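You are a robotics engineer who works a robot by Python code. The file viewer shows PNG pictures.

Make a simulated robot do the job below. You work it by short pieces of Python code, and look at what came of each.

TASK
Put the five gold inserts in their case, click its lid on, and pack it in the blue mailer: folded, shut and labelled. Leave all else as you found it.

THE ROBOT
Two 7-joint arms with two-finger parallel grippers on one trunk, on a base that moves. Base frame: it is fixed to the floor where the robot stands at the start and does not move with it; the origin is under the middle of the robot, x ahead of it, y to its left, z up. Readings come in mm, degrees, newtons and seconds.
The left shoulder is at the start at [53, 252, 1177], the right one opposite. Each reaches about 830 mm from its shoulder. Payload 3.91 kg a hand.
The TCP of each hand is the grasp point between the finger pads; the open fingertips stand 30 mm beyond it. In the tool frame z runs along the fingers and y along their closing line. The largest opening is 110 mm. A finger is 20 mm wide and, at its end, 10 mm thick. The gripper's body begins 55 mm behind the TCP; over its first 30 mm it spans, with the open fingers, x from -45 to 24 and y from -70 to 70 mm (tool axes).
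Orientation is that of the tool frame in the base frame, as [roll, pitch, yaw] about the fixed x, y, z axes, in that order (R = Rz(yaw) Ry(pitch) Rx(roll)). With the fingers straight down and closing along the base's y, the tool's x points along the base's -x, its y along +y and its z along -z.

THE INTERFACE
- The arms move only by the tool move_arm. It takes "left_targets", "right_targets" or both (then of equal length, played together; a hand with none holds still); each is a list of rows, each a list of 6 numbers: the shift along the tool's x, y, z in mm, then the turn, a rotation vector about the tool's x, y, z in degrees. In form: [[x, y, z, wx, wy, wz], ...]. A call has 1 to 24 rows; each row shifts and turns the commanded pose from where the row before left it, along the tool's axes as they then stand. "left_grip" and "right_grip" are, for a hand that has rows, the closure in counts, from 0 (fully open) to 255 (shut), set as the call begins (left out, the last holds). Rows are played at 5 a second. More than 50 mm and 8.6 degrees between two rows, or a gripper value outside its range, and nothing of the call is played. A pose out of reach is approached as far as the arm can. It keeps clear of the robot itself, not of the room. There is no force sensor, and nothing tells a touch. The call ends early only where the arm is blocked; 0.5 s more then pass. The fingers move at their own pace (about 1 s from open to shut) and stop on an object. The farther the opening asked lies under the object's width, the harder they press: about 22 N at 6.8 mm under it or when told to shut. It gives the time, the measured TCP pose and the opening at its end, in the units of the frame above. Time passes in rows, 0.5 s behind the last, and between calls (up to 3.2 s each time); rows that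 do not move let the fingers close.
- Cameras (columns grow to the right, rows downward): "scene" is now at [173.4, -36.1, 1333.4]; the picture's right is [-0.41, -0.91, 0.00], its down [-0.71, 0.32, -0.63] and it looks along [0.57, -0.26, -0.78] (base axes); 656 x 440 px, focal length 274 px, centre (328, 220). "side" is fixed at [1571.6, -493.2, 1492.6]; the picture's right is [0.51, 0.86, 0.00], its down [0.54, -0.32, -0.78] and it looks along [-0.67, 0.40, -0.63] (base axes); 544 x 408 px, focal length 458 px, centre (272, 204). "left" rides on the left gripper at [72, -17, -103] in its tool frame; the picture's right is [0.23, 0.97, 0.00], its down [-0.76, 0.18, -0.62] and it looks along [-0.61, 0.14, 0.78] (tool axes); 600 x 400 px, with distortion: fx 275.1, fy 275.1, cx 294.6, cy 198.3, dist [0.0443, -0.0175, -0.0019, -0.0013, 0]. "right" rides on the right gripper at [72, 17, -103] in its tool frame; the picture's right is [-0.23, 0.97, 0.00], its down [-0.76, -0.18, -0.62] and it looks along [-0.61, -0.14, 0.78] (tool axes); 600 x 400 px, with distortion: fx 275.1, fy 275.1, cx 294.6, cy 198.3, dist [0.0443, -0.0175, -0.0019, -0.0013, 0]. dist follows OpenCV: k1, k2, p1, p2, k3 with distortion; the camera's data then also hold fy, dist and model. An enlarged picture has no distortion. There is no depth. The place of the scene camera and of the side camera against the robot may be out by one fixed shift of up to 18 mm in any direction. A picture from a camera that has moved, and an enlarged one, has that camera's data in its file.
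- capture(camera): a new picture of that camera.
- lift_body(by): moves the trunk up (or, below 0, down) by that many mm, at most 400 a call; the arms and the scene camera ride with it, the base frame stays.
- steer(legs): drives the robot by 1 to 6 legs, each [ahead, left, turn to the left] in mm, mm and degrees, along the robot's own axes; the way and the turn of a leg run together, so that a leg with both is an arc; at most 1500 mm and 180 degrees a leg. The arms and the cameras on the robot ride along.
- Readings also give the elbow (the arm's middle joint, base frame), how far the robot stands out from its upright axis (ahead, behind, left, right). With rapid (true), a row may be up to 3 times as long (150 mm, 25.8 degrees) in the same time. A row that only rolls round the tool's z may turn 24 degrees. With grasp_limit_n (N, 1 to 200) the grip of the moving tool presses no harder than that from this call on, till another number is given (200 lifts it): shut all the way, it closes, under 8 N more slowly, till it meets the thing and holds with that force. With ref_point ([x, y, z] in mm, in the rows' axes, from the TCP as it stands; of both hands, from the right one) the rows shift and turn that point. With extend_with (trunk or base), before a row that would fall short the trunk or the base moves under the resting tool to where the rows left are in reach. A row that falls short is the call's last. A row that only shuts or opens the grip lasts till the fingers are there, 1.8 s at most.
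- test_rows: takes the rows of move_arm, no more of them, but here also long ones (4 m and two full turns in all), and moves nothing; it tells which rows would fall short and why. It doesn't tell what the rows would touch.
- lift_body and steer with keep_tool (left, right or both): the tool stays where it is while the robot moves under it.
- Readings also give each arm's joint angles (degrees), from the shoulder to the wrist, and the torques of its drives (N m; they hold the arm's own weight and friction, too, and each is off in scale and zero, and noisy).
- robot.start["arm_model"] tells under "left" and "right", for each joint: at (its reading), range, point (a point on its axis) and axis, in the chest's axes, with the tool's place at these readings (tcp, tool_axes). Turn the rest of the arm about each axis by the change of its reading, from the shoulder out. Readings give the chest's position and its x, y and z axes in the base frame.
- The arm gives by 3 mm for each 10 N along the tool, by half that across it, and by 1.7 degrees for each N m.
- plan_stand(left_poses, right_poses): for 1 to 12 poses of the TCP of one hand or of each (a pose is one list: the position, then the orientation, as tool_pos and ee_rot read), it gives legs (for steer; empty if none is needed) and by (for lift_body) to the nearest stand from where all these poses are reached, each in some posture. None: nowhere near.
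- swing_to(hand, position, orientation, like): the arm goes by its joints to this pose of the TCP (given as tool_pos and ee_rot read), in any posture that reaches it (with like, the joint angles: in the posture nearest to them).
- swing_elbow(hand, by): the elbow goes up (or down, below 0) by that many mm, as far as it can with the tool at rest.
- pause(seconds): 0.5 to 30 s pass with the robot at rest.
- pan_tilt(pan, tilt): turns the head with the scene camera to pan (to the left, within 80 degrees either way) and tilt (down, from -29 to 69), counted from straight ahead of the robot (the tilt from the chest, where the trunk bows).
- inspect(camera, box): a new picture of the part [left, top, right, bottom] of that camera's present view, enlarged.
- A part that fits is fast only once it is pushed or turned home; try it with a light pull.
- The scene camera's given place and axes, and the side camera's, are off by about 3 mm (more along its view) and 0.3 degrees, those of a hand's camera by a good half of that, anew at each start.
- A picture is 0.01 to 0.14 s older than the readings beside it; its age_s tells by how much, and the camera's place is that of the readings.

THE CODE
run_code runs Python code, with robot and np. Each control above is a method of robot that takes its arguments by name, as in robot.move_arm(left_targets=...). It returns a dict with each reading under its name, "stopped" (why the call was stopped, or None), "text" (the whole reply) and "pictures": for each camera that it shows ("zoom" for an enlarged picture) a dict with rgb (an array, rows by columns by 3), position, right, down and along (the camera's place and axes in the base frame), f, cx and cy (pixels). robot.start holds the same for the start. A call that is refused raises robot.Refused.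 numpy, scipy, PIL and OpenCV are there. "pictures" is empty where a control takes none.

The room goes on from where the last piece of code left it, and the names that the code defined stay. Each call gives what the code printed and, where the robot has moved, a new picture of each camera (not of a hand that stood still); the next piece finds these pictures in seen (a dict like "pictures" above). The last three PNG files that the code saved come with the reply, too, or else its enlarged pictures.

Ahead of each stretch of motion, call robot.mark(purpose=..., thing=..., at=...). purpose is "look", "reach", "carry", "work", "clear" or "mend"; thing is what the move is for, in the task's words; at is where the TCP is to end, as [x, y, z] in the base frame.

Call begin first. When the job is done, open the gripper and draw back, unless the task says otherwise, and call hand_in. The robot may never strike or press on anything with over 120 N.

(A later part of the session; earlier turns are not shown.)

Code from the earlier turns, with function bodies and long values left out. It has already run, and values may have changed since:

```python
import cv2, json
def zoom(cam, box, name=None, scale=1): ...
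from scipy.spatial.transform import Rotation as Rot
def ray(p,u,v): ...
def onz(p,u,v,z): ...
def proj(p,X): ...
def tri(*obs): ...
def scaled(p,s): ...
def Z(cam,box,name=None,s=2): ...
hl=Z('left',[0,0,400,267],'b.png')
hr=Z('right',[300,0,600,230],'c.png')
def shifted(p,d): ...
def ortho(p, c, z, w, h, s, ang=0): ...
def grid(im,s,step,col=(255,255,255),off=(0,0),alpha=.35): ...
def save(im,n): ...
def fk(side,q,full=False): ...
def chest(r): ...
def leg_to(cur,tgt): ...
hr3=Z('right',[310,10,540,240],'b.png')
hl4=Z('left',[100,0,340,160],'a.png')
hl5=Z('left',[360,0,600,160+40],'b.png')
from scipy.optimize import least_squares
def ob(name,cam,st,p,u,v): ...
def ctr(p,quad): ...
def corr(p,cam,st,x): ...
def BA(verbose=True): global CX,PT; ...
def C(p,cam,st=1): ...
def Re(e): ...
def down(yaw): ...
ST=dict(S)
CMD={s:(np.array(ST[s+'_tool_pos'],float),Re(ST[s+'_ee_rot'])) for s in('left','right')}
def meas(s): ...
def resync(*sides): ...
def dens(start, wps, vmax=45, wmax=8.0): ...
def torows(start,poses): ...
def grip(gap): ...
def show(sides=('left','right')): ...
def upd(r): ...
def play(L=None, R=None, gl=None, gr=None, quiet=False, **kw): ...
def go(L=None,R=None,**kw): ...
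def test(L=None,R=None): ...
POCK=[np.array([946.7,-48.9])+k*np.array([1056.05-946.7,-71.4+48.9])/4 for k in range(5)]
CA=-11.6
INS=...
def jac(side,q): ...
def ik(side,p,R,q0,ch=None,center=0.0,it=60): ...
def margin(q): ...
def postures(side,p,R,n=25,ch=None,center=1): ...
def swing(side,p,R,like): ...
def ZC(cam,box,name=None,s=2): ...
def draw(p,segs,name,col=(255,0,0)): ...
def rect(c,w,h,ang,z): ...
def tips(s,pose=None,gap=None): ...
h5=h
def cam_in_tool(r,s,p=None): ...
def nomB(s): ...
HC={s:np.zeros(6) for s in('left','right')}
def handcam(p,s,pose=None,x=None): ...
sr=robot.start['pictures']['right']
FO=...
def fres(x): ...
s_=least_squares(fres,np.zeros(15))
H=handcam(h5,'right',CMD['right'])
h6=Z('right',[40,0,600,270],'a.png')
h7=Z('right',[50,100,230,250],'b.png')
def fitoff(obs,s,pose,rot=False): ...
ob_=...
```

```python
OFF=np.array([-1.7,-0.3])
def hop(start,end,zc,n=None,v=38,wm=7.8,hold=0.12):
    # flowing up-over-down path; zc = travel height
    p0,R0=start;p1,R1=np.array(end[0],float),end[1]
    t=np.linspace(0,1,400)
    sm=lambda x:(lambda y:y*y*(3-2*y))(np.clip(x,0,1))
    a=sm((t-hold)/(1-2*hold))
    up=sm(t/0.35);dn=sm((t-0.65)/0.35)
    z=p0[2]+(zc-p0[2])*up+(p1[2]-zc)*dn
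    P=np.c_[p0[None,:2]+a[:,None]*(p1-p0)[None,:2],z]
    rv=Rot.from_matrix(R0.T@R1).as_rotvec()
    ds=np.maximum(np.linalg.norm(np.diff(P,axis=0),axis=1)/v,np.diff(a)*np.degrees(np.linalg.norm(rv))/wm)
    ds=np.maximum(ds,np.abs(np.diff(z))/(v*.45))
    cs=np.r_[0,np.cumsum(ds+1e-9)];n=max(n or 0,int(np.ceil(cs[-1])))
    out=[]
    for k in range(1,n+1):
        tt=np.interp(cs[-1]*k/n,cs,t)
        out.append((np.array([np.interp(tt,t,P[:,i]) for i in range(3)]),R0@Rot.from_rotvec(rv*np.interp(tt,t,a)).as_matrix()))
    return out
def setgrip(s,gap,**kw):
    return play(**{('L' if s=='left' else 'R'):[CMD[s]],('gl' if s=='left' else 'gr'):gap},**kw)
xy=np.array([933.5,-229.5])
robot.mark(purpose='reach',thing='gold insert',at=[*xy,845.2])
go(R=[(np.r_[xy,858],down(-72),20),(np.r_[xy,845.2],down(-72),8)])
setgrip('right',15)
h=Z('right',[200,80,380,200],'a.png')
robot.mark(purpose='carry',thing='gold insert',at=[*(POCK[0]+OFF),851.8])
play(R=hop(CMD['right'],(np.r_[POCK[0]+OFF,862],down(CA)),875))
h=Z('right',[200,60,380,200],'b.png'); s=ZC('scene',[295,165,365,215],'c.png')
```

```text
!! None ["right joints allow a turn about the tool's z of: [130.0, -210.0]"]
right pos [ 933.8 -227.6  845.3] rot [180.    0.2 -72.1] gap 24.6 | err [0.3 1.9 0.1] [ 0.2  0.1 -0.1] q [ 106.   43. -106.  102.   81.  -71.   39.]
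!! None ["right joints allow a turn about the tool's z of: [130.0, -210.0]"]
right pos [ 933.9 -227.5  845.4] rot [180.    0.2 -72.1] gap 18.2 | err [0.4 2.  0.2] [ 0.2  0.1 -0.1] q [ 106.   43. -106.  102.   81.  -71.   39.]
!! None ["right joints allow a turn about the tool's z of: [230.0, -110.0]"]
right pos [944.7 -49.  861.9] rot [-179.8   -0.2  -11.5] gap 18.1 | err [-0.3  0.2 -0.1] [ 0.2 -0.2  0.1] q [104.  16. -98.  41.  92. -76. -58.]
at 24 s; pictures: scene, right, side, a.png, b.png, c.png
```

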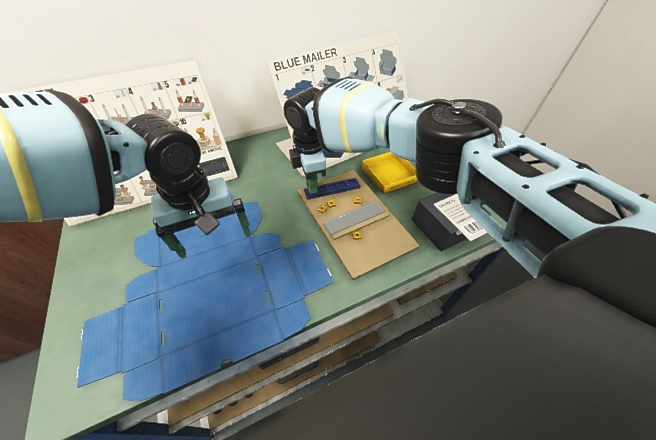

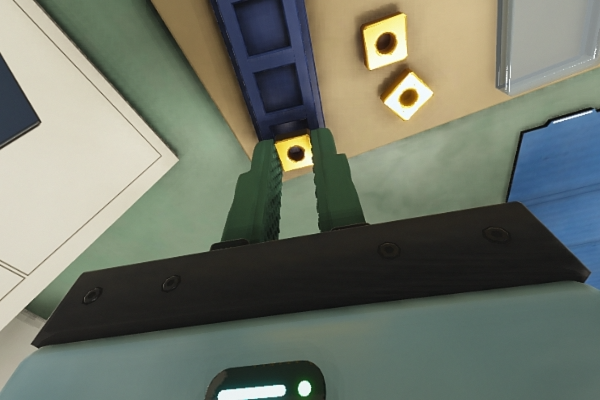

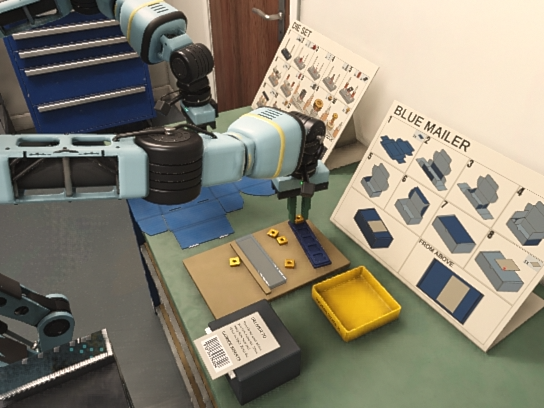

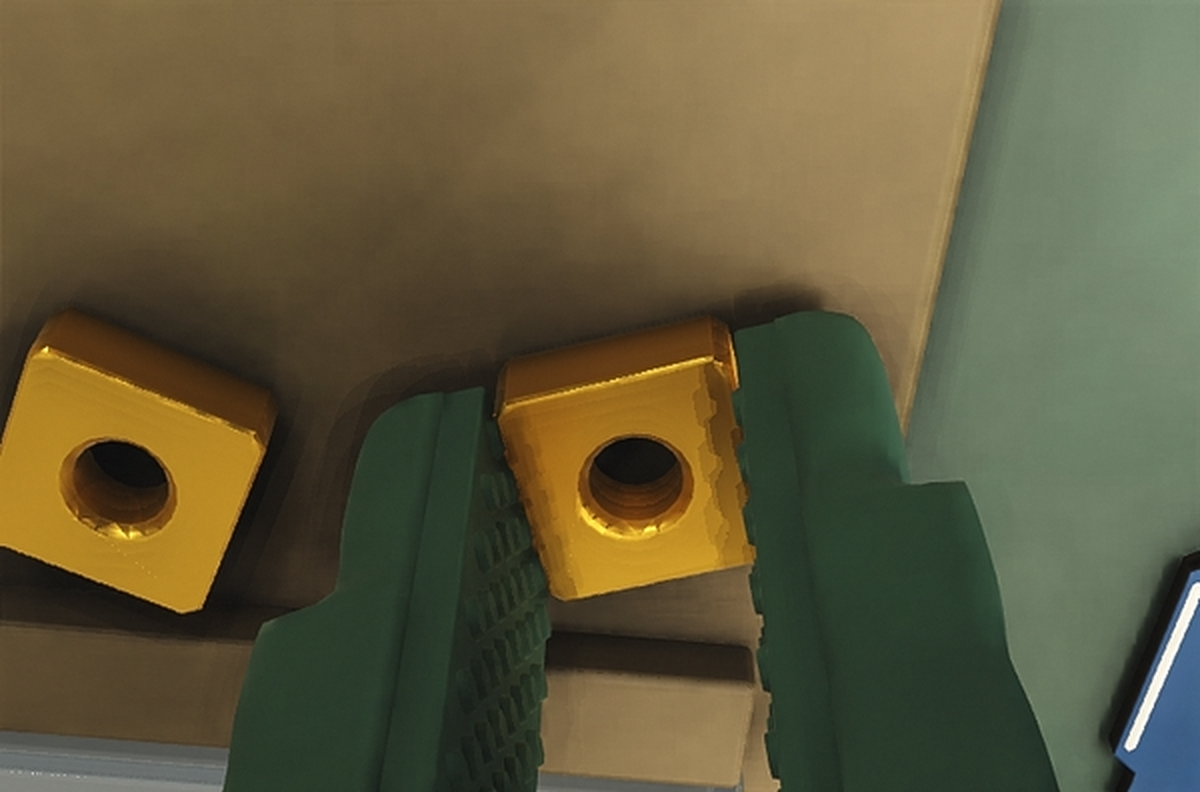

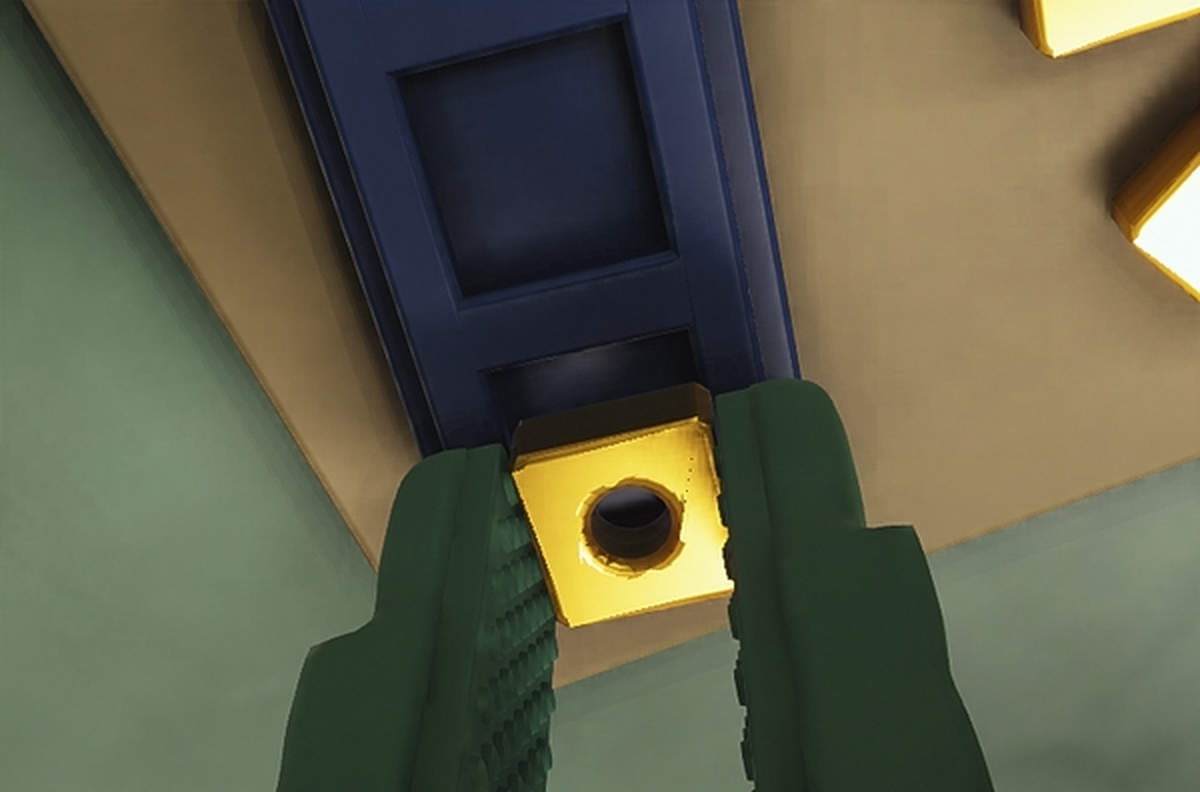

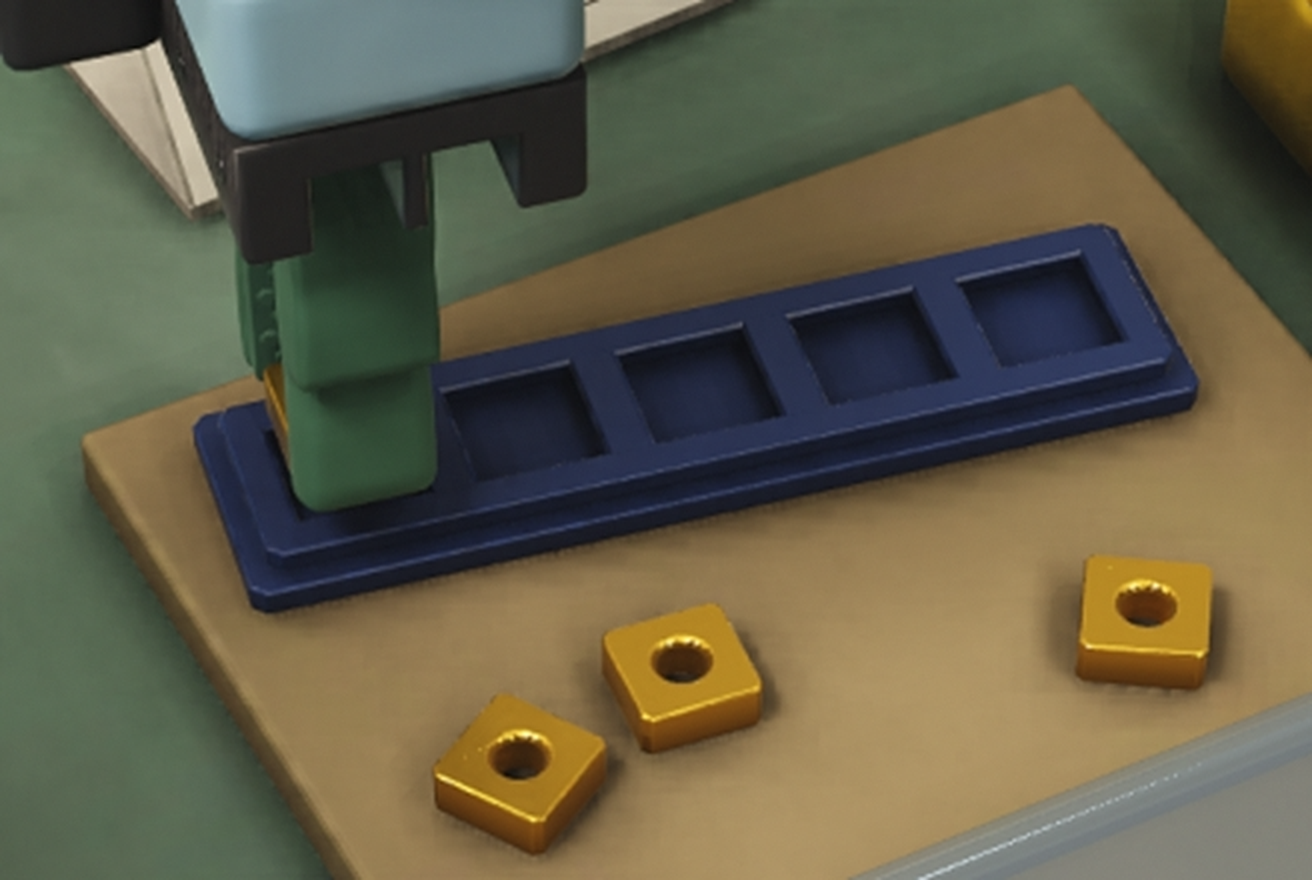

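```python
def intool(p,s,uvs,z):
    q=handcam(p,s); return np.array([onz(q,*uv,z) for uv in uvs])
np.set_printoptions(precision=2)
print(intool(h,'right',[(632,527),(512,470),(700,420),(732,594),(566,628)],25.6))
a=intool(h,'right',[(386,71),(628,12),(679,257),(458,309),(480,369),(692,327)],41.2); print(a,a[:4].mean(0))
def toolview(s,z,w=80,hh=80,sc=10,p=None,c=(0,0)):
    # rectified view of the plane at tool z; picture right = tool y, up = tool x
    p=p or Z(s,[170,20,410,210]); q=handcam(p,s)
    j,i=np.meshgrid((np.arange(int(w*sc))+.5)/sc-w/2+c[1],hh/2-(np.arange(int(hh*sc))+.5)/sc+c[0])
    uv=proj(q,np.stack([i,j,np.full(j.shape,z)],-1).reshape(-1,3)).reshape(j.shape+(2,)).astype(np.float32)-.5
    return cv2.remap(p['rgb'],uv[...,0],uv[...,1],cv2.INTER_CUBIC)
def pocketview(zc,zi,dx=0):
    p=Z('right',[215,50,375,200])
    a=toolview('right',zc,50,70,12,p,c=(15,0)); a=np.clip(255*(a/255.)**.55,0,255).astype(np.uint8)
    b=toolview('right',zi,50,70,12,p,c=(15,0))
    for im,w,xs in((a,21,(dx,dx+27.9)),(b,19,(dx,))):
        for x0 in xs:
            cv2.rectangle(im,(int(300-w*6),int(600-x0*12-w*6)),(int(300+w*6),int(600-x0*12+w*6)),(255,0,0),1)
    save(np.hstack([a,b]),'a.png')
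pocketview(41.2,25.6)
np.set_printoptions(precision=1)
```

```text
[[ 0.63  0.22 25.6 ]
 [ 8.74 -9.   25.6 ]
 [ 9.68  8.46 25.6 ]
 [-8.57  7.87 25.6 ]
 [-8.72 -8.49 25.6 ]]
[[ 40.15 -12.36  41.2 ]
 [ 39.97   8.97  41.2 ]
 [ 18.61   8.84  41.2 ]
 [ 18.48 -12.5   41.2 ]
 [ 12.26 -12.17  41.2 ]
 [ 11.75   8.66  41.2 ]] [29.3  -1.76 41.2 ]
at 24 s; pictures: a.png
```

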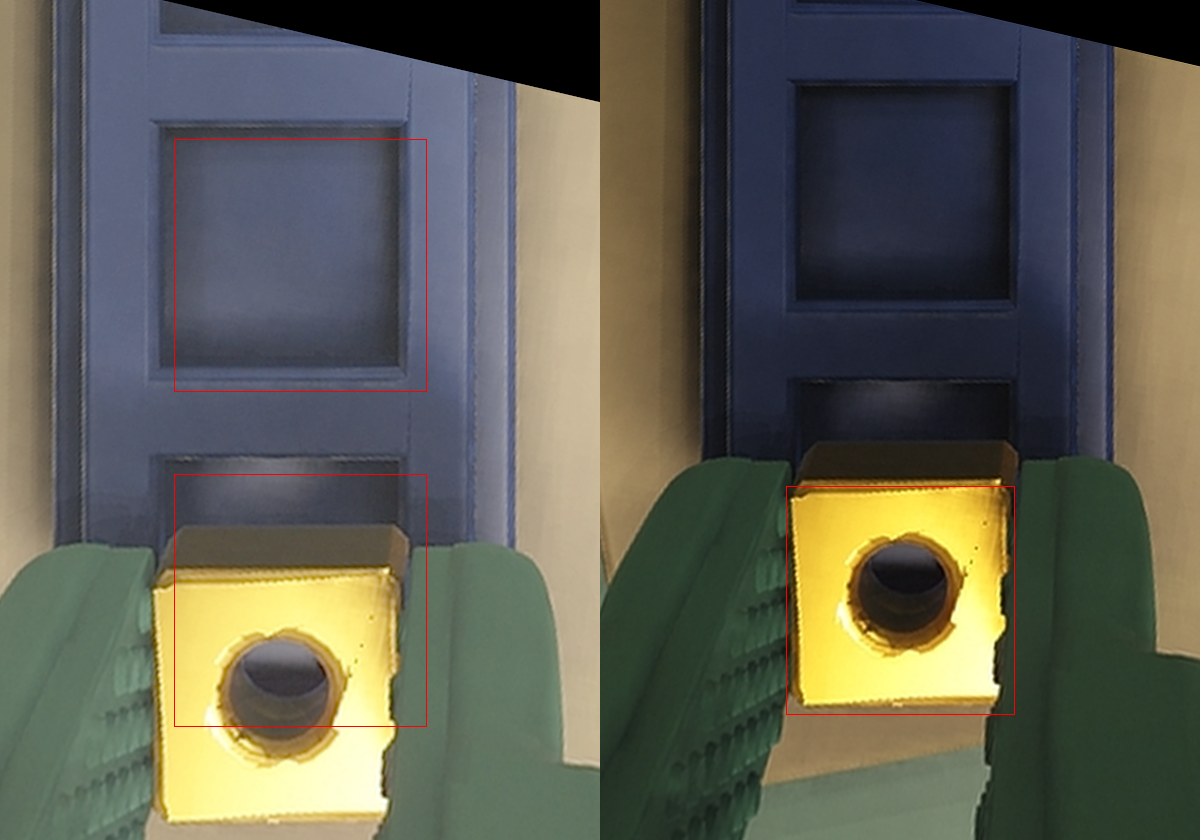

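```python
def upd(r):
    ST.update({k:v for k,v in r.items() if k!='pictures'})
    known=('time_s','left_','right_','trunk','robot x','stands','chest','head','left joints allow','right joints allow')
    ex=[l for l in r['text'].split('\n') if not l.startswith(known)]
    if ex or r['stopped']: print('!!',r['stopped'],ex)
    return bool(r['stopped'])
def rel(s,d,rot=(0,0,0),step=45):
    p,R=CMD[s]; return (p+R@np.array(d,float),R@Rot.from_rotvec(np.radians(rot)).as_matrix(),step)
go(R=[rel('right',(1.0,-1.8,6.5))])
pocketview(34.7,25.6,0.4)
```

```text
right pos [946.5 -48.1 855.2] rot [-179.7   -0.1  -11.6] gap 18.1 | err [ 0.2 -0.5 -0.3] [ 0.3 -0.2  0. ] q [103.  15. -98.  39.  92. -76. -59.]
at 24 s; pictures: scene, right, side, a.png
```

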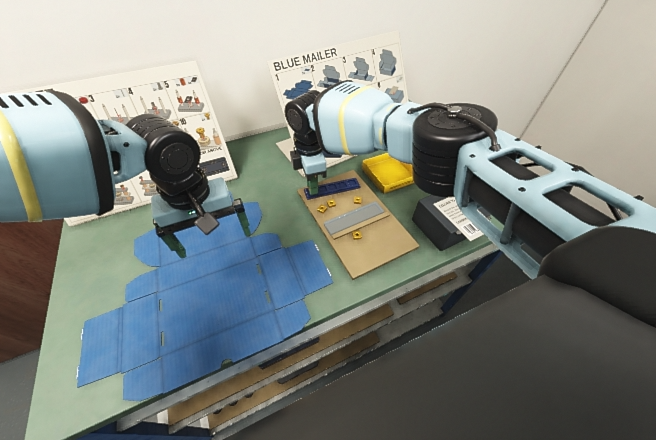

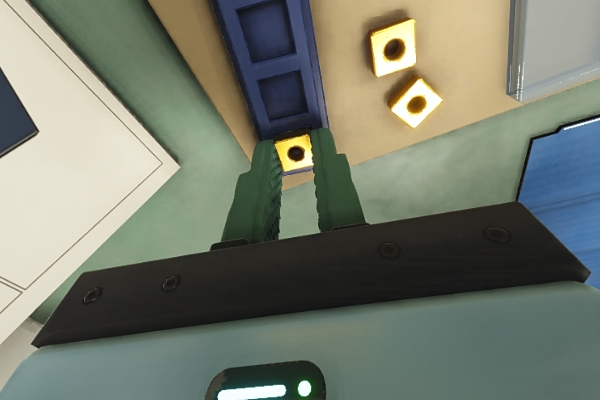

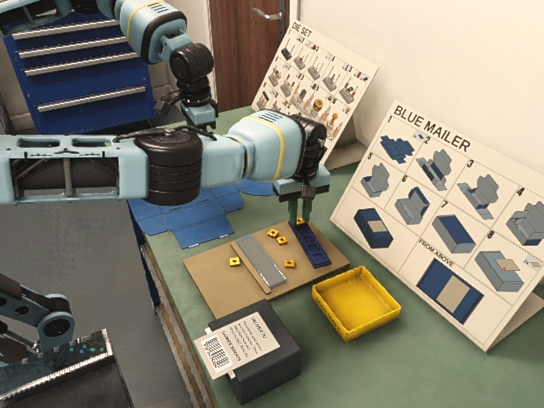

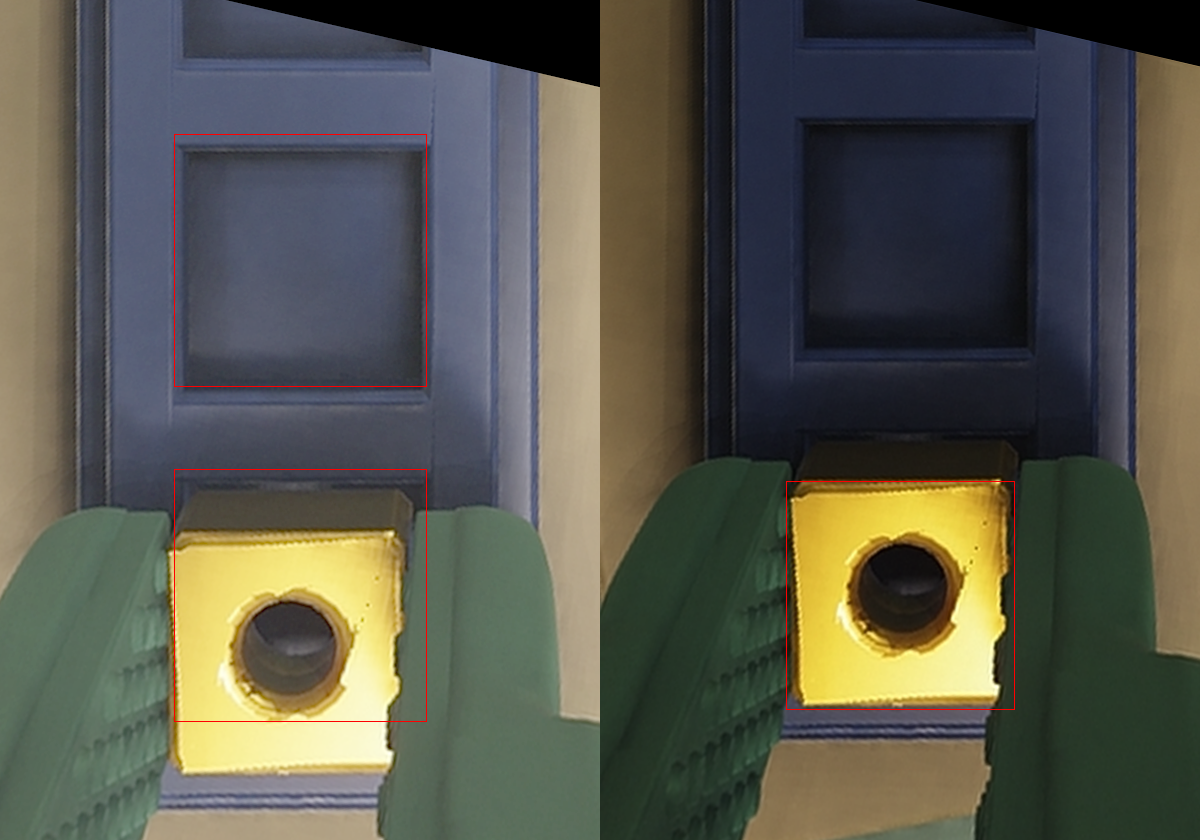

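```python
go(R=[rel('right',(-0.8,0.15,0.6))+(8,),][:1]+[(CMD['right'][0]+CMD['right'][1]@np.array([-0.8,0.15,3.8]),CMD['right'][1])])
pocketview(30.9,25.6,0.3)
P1=CMD['right'][0].copy(); print(P1)
```

```text
right pos [946.5 -48.3 852.5] rot [-179.8   -0.1  -11.6] gap 18.1 | err [ 1.  -0.7  0.8] [ 0.2 -0.1  0. ] q [102.  15. -98.  38.  92. -76. -59.]
[945.5 -47.6 851.7]
at 25 s; pictures: scene, right, side, a.png
```

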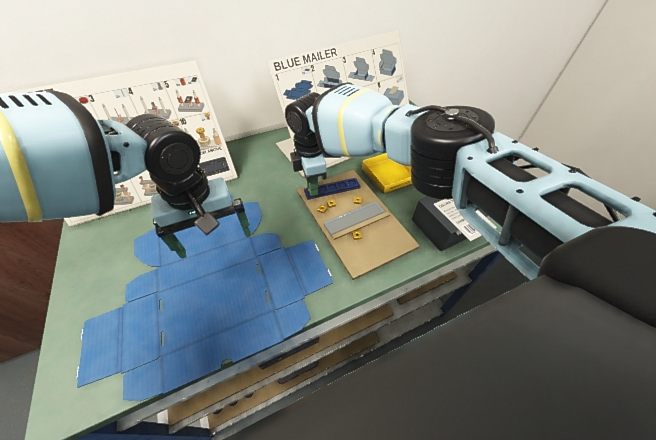

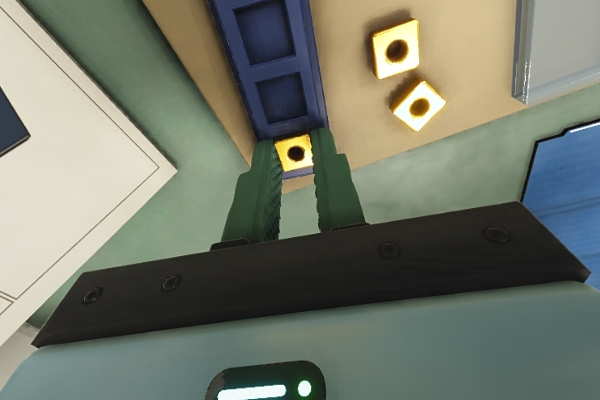

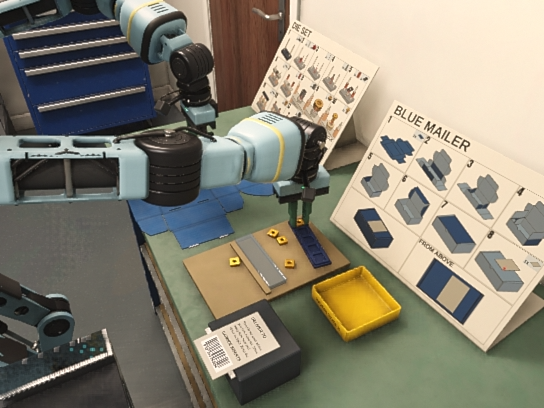

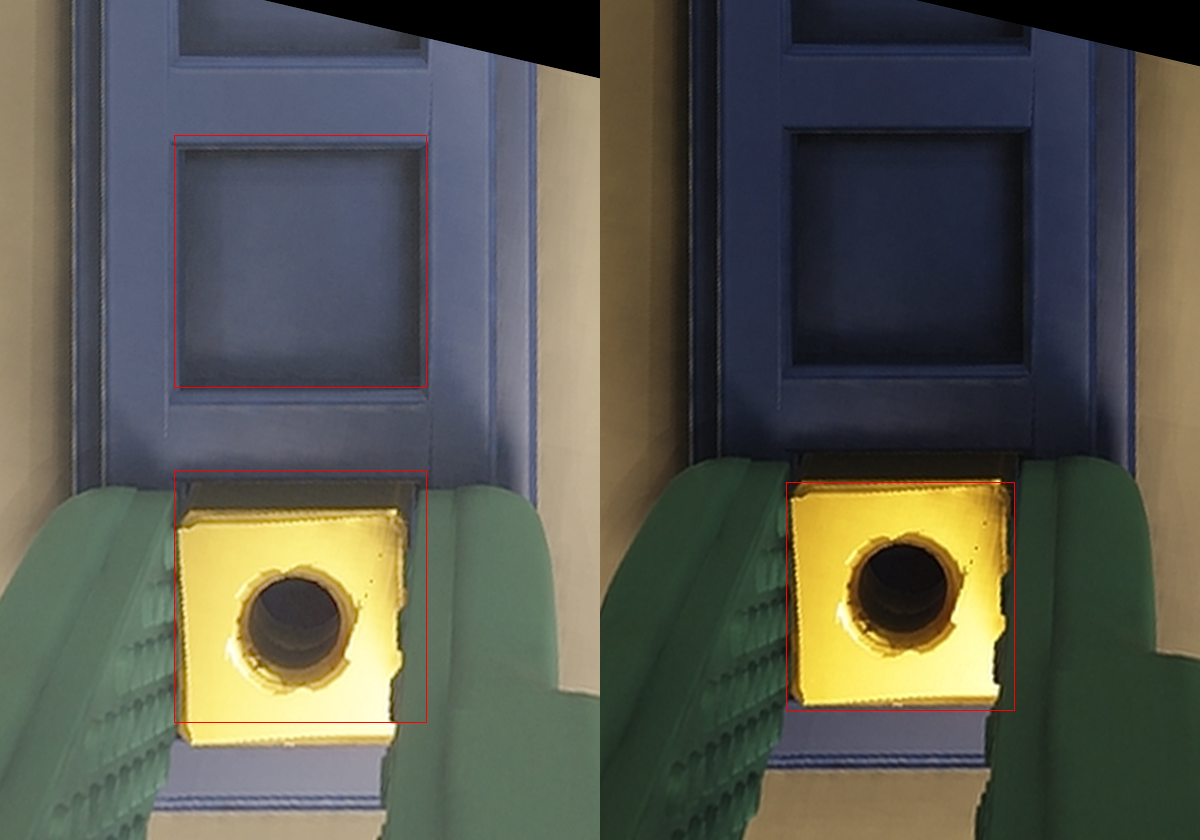

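```python
robot.mark(purpose='clear',thing='gold insert',at=list(CMD['right'][0]))
setgrip('right',24.3,quiet=True)
p=Z('right',[215,50,375,200],'b.png')
R4=down(-111); xy=np.array([973.8,-225.9])+4*R4[:2,0]
robot.mark(purpose='reach',thing='gold insert',at=[*xy,845.2])
play(R=hop(CMD['right'],(np.r_[xy,858],R4),875))
def insview(zi,dx=0,name='a.png'):
    p=Z('right',[195,50,395,210]); b=toolview('right',zi,70,60,12,p,c=(5,0))
    cv2.rectangle(b,(int(420-114),int(420-dx*12-114)),(int(420+114),int(420-dx*12+114)),(255,0,0),1)
    g=ST['right_finger_gap']/2
    for sg in(-1,1): cv2.rectangle(b,(int(420+sg*g*12),420-120),(int(420+sg*(g+10)*12),420+120),(0,255,255),1)
    save(b,name)
insview(858-819.6,-4)
```

```text
right pos [ 972.8 -229.3  858.8] rot [-179.9    0.2 -111.1] gap 24.2 | err [0.4 0.3 0.8] [ 0.2 -0.2 -0.1] q [ 107.   48. -105.  102.   82.  -72.   73.]
at 29 s; pictures: scene, right, side, b.png, a.png
```

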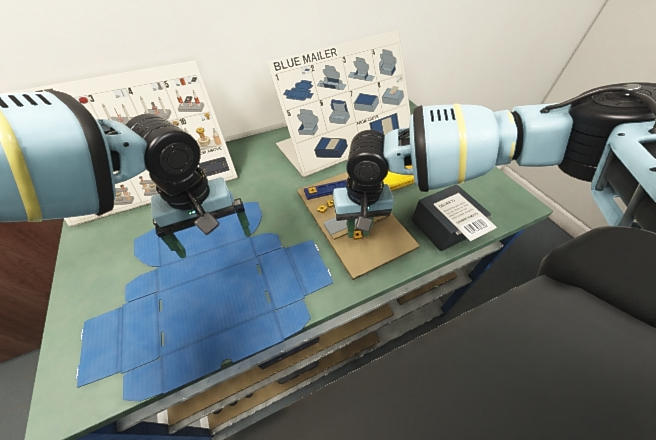

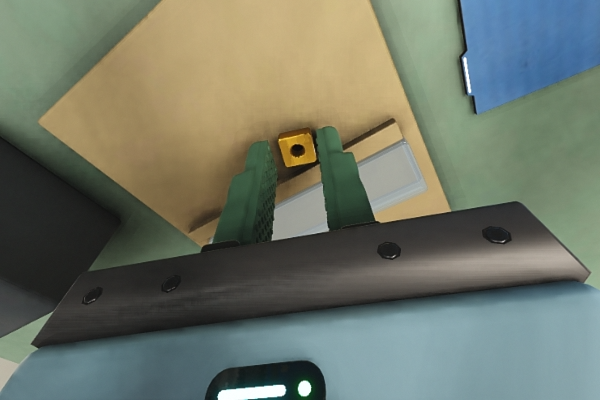

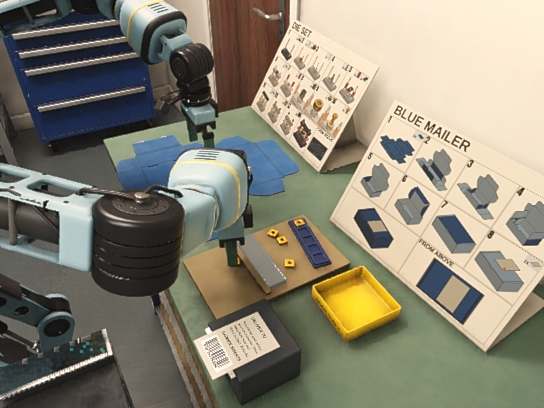

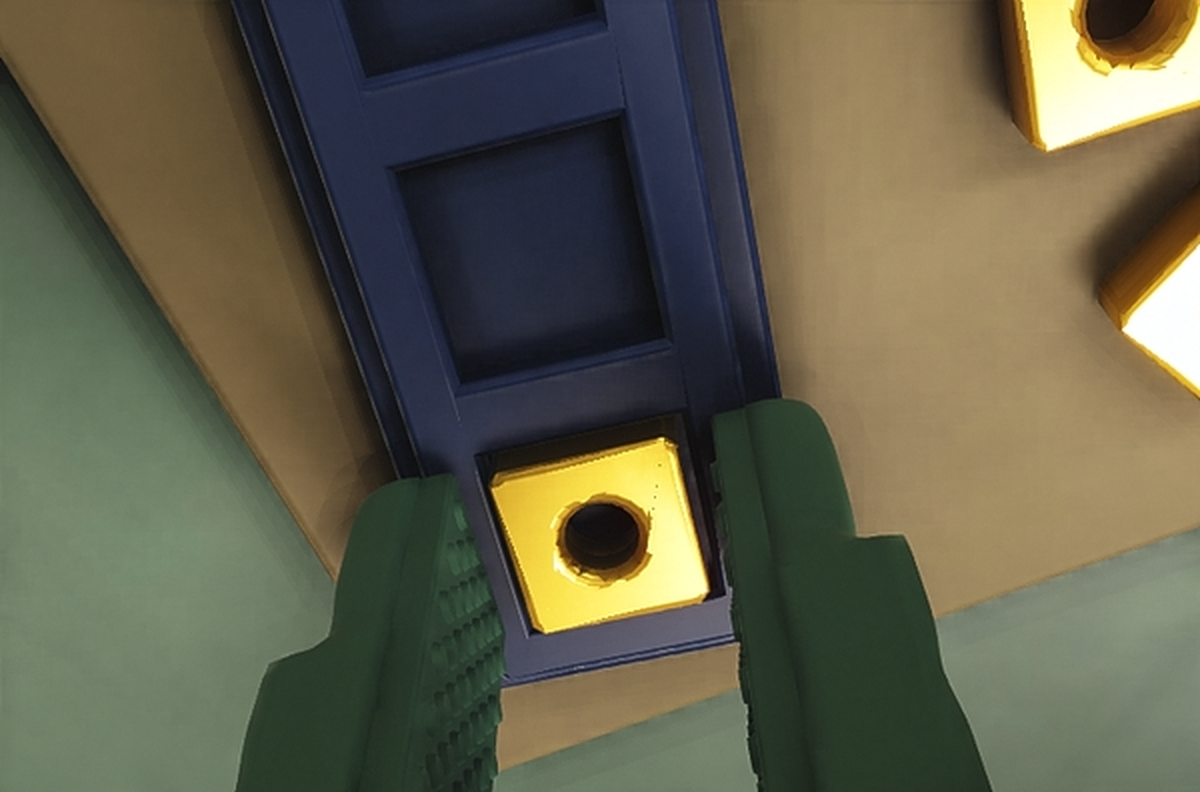

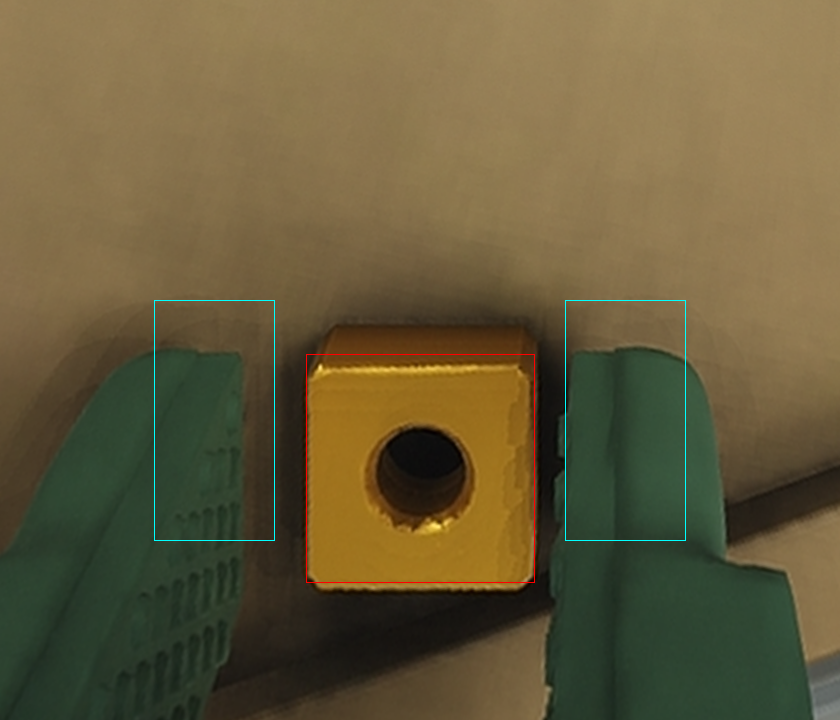

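```python
RC=down(CA)
def pick_and_hover(k,dx,shift=(0,0)):
    p,R=CMD['right']; p=p+R@np.r_[shift,0]
    go(R=[(np.r_[p[:2],851],R),(np.r_[p[:2],845.2],R)],quiet=True)
    setgrip('right',15)
    tgt=P1+np.r_[POCK[k]-POCK[0],0]+RC@np.array([0.3-dx-0.3,0,0])
    robot.mark(purpose='carry',thing='gold insert',at=list(tgt))
    play(R=hop(CMD['right'],(np.r_[tgt[:2],856.3],RC),875))
    pocketview(35.5,25.6,dx)
pick_and_hover(1,-4.9)
```

```text
right pos [ 972.8 -230.4  846.4] rot [-179.9    0.2 -111. ] gap 18.5 | err [ 0.4 -0.8  1.2] [ 0.2 -0.2 -0. ] q [ 105.   48. -105.  101.   81.  -71.   73.]
right pos [978.6 -54.  856.2] rot [179.9   0.1 -11.6] gap 18.5 | err [ 0.9  0.2 -0.1] [-0.1  0.1  0. ] q [ 104.   20. -100.   42.   94.  -75.  -60.]
at 34 s; pictures: scene, right, side, a.png
```

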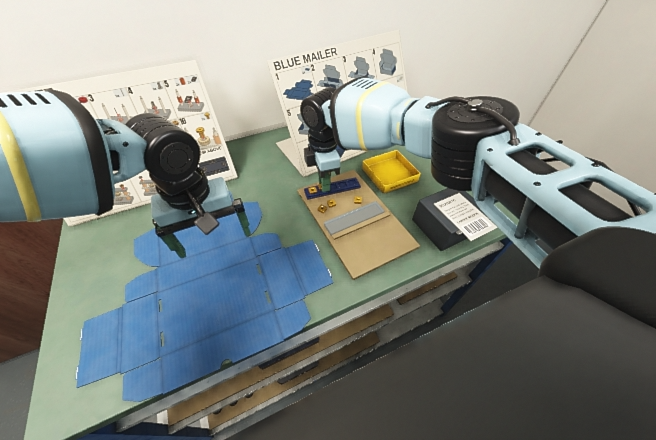

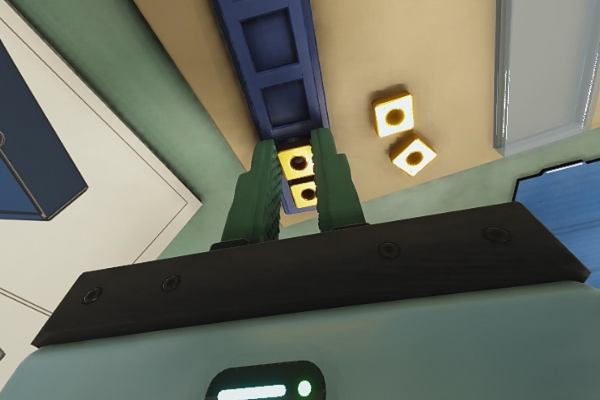

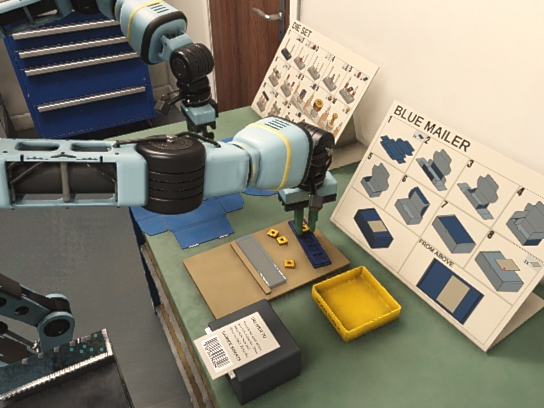

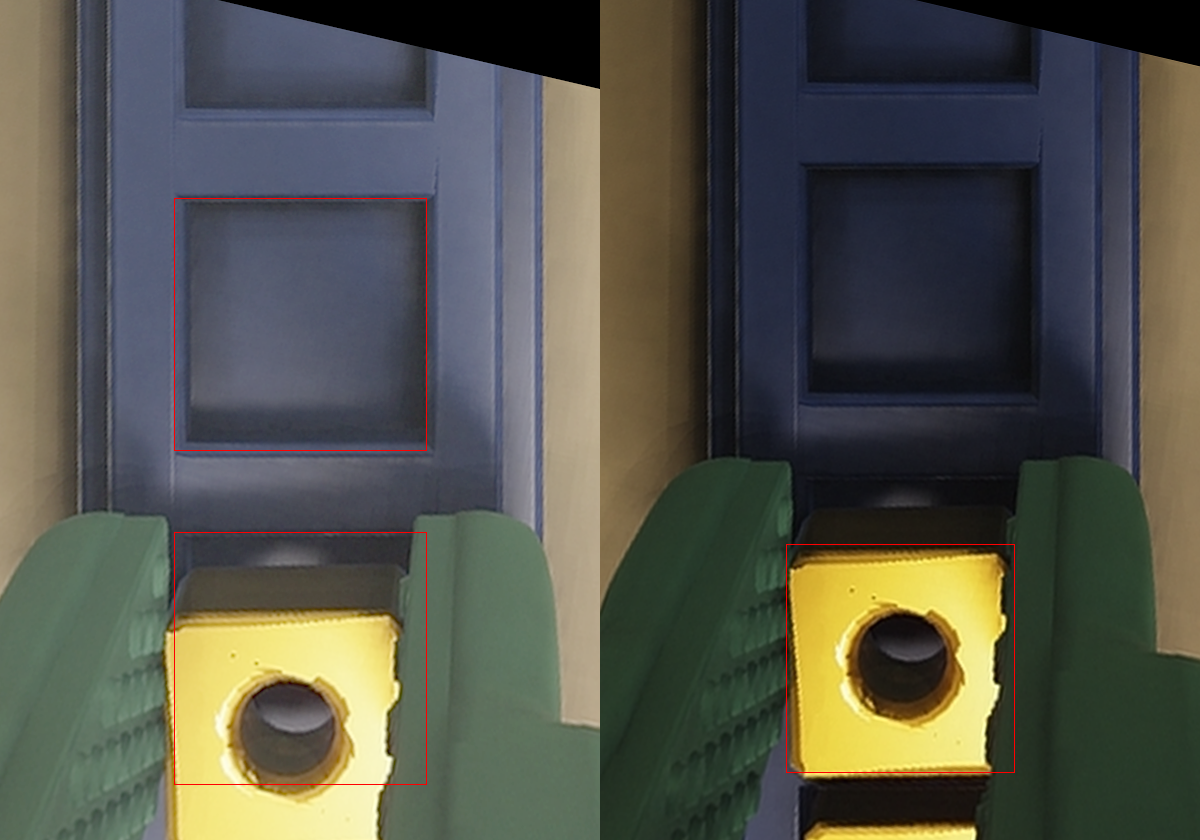

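```python
def place(shift,zend=851.6):
    p,R=CMD['right']; p=p+R@np.r_[shift,0]
    go(R=[(np.r_[p[:2],855.3],R),(np.r_[p[:2],zend],R)],quiet=True)
    robot.mark(purpose='clear',thing='gold insert',at=list(CMD['right'][0]))
    setgrip('right',24.3)
    p=Z('right',[235,110,365,215],'b.png',1)
def to_insert(n):
    xy=PT[n][:2]+np.array([-1.6,0.3]); R=down(INS[n][1])
    robot.mark(purpose='reach',thing='gold insert',at=[*xy,845.2])
    play(R=hop(CMD['right'],(np.r_[xy,857],R),868)); insview(857-819.6)
place((0.3,0.55)); to_insert('i2')
```

```text
right pos [976.9 -54.4 852.1] rot [180.   -0.1 -11.6] gap 24.2 | err [-0.9  0.4  0.5] [-0.  -0.1  0. ] q [ 103.   19. -100.   42.   94.  -75.  -60.]
right pos [ 968.8 -106.3  858.3] rot [179.9  -0.1  -7.1] gap 24.2 | err [-1.2  1.6  1.3] [-0.1 -0.1 -0.1] q [ 106.   31. -103.   67.   91.  -73.  -50.]
at 36 s; pictures: scene, right, side, b.png, a.png
```

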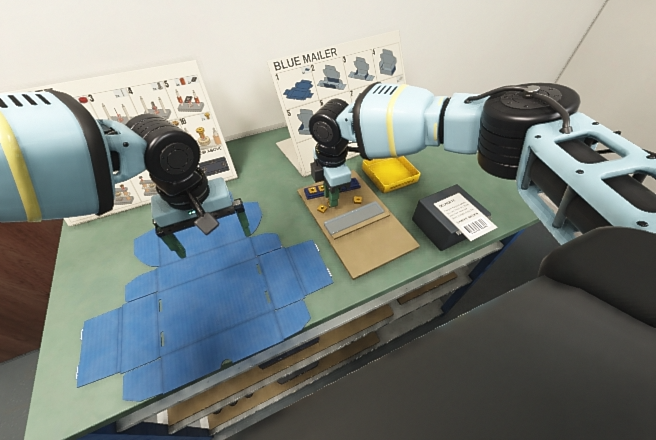

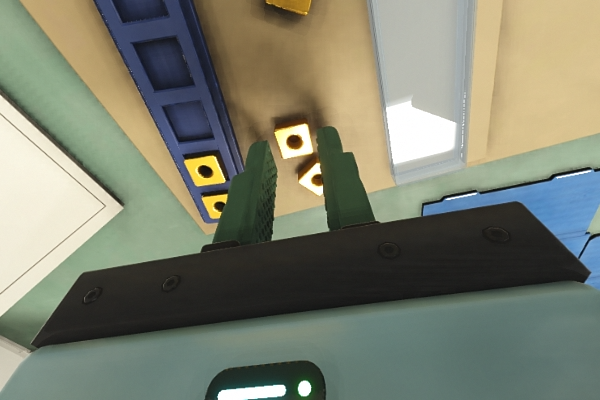

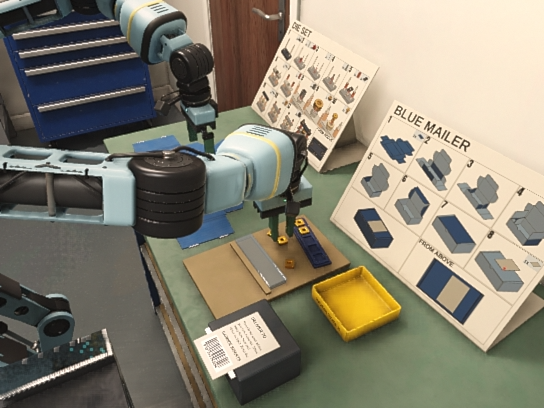

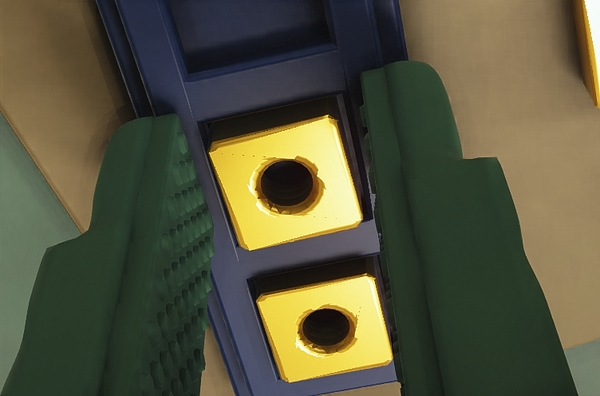

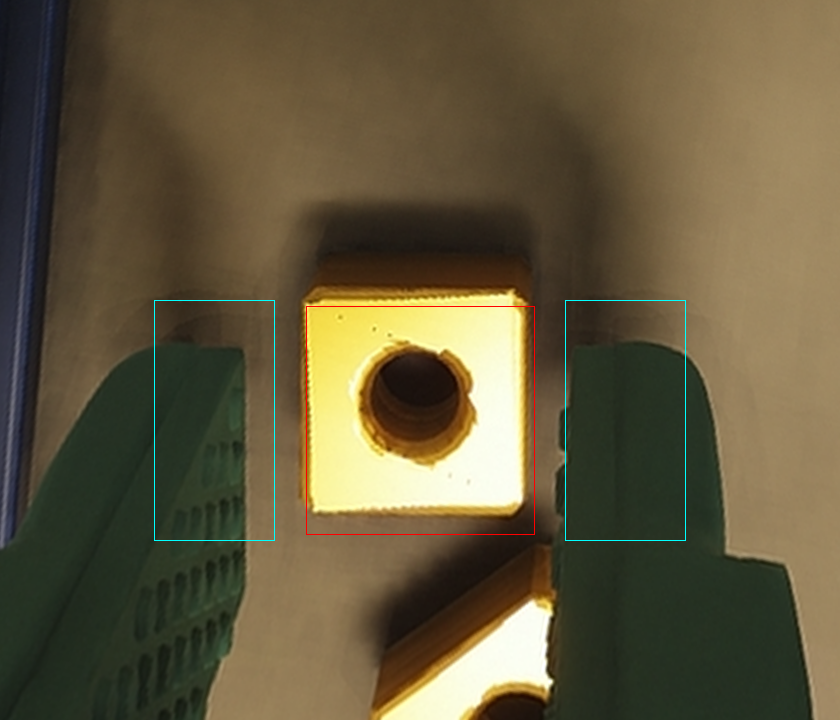

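```python
pick_and_hover(2,0.0,(1.4,-0.3))
```

```text
right pos [ 972.  -107.4  843.4] rot [179.9  -0.1  -7. ] gap 18.3 | err [ 0.6  0.4 -1.8] [-0.1 -0.1 -0. ] q [ 105.   30. -103.   66.   90.  -72.  -51.]
right pos [1001.   -58.2  856. ] rot [179.9   0.1 -11.6] gap 18.3 | err [ 0.8  0.7 -0.3] [-0.1  0.1  0. ] q [103.  22. -99.  44.  93. -75. -61.]
at 39 s; pictures: scene, right, side, a.png
```

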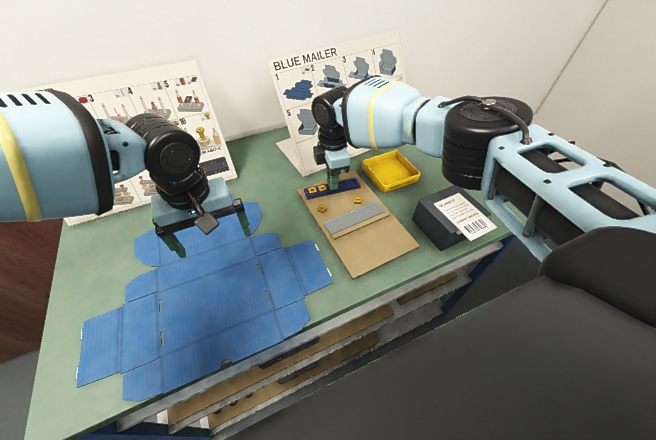

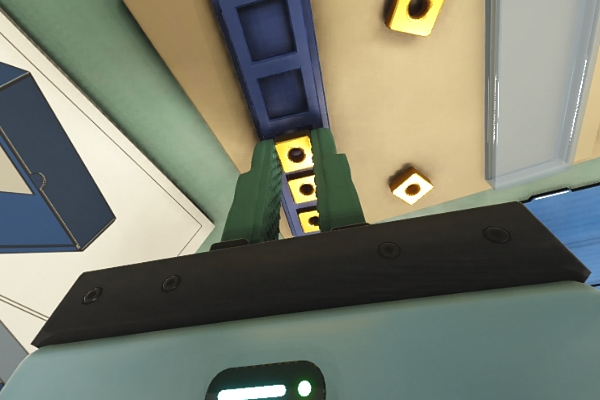

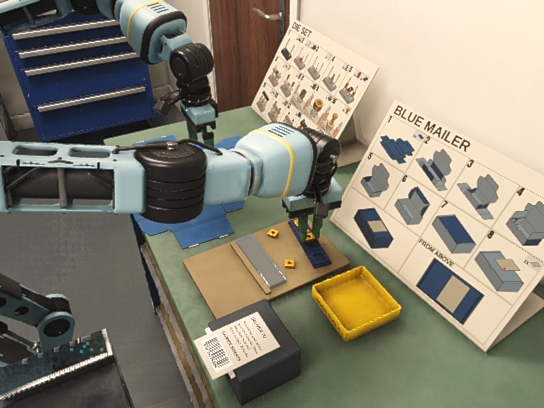

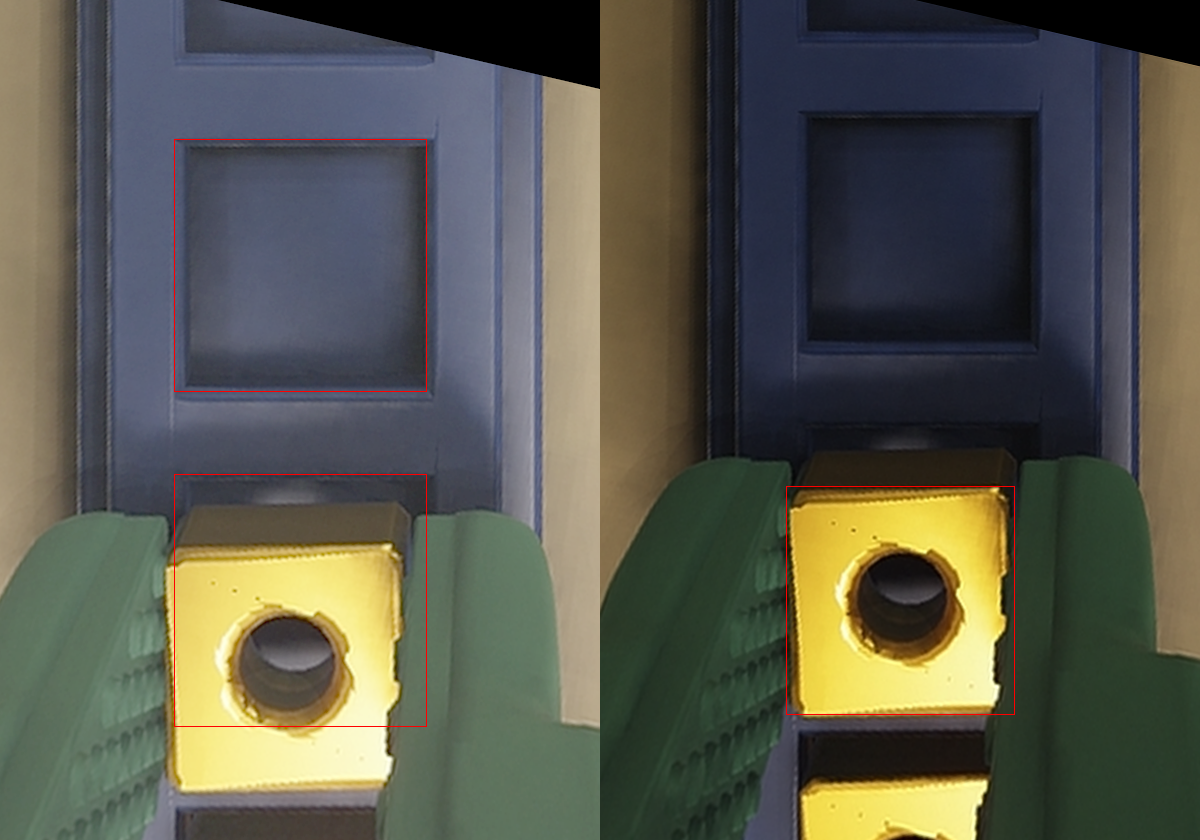

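```python
place((0,0.55)); P1=P1+RC@np.array([0,0.5,0]); to_insert('i3')
```

```text
right pos [999.6 -58.8 851. ] rot [179.9   0.1 -11.6] gap 24.5 | err [-0.5  0.6 -0.6] [-0.1  0.1  0. ] q [103.  22. -99.  43.  93. -75. -61.]
right pos [ 941.1 -113.1  856.2] rot [-179.9   -0.2   32. ] gap 24.5 | err [ 0.8 -0.  -0.8] [ 0.2 -0.1  0.3] q [ 106.   29. -103.   70.   90.  -73.  -85.]
at 42 s; pictures: scene, right, side, b.png, a.png
```

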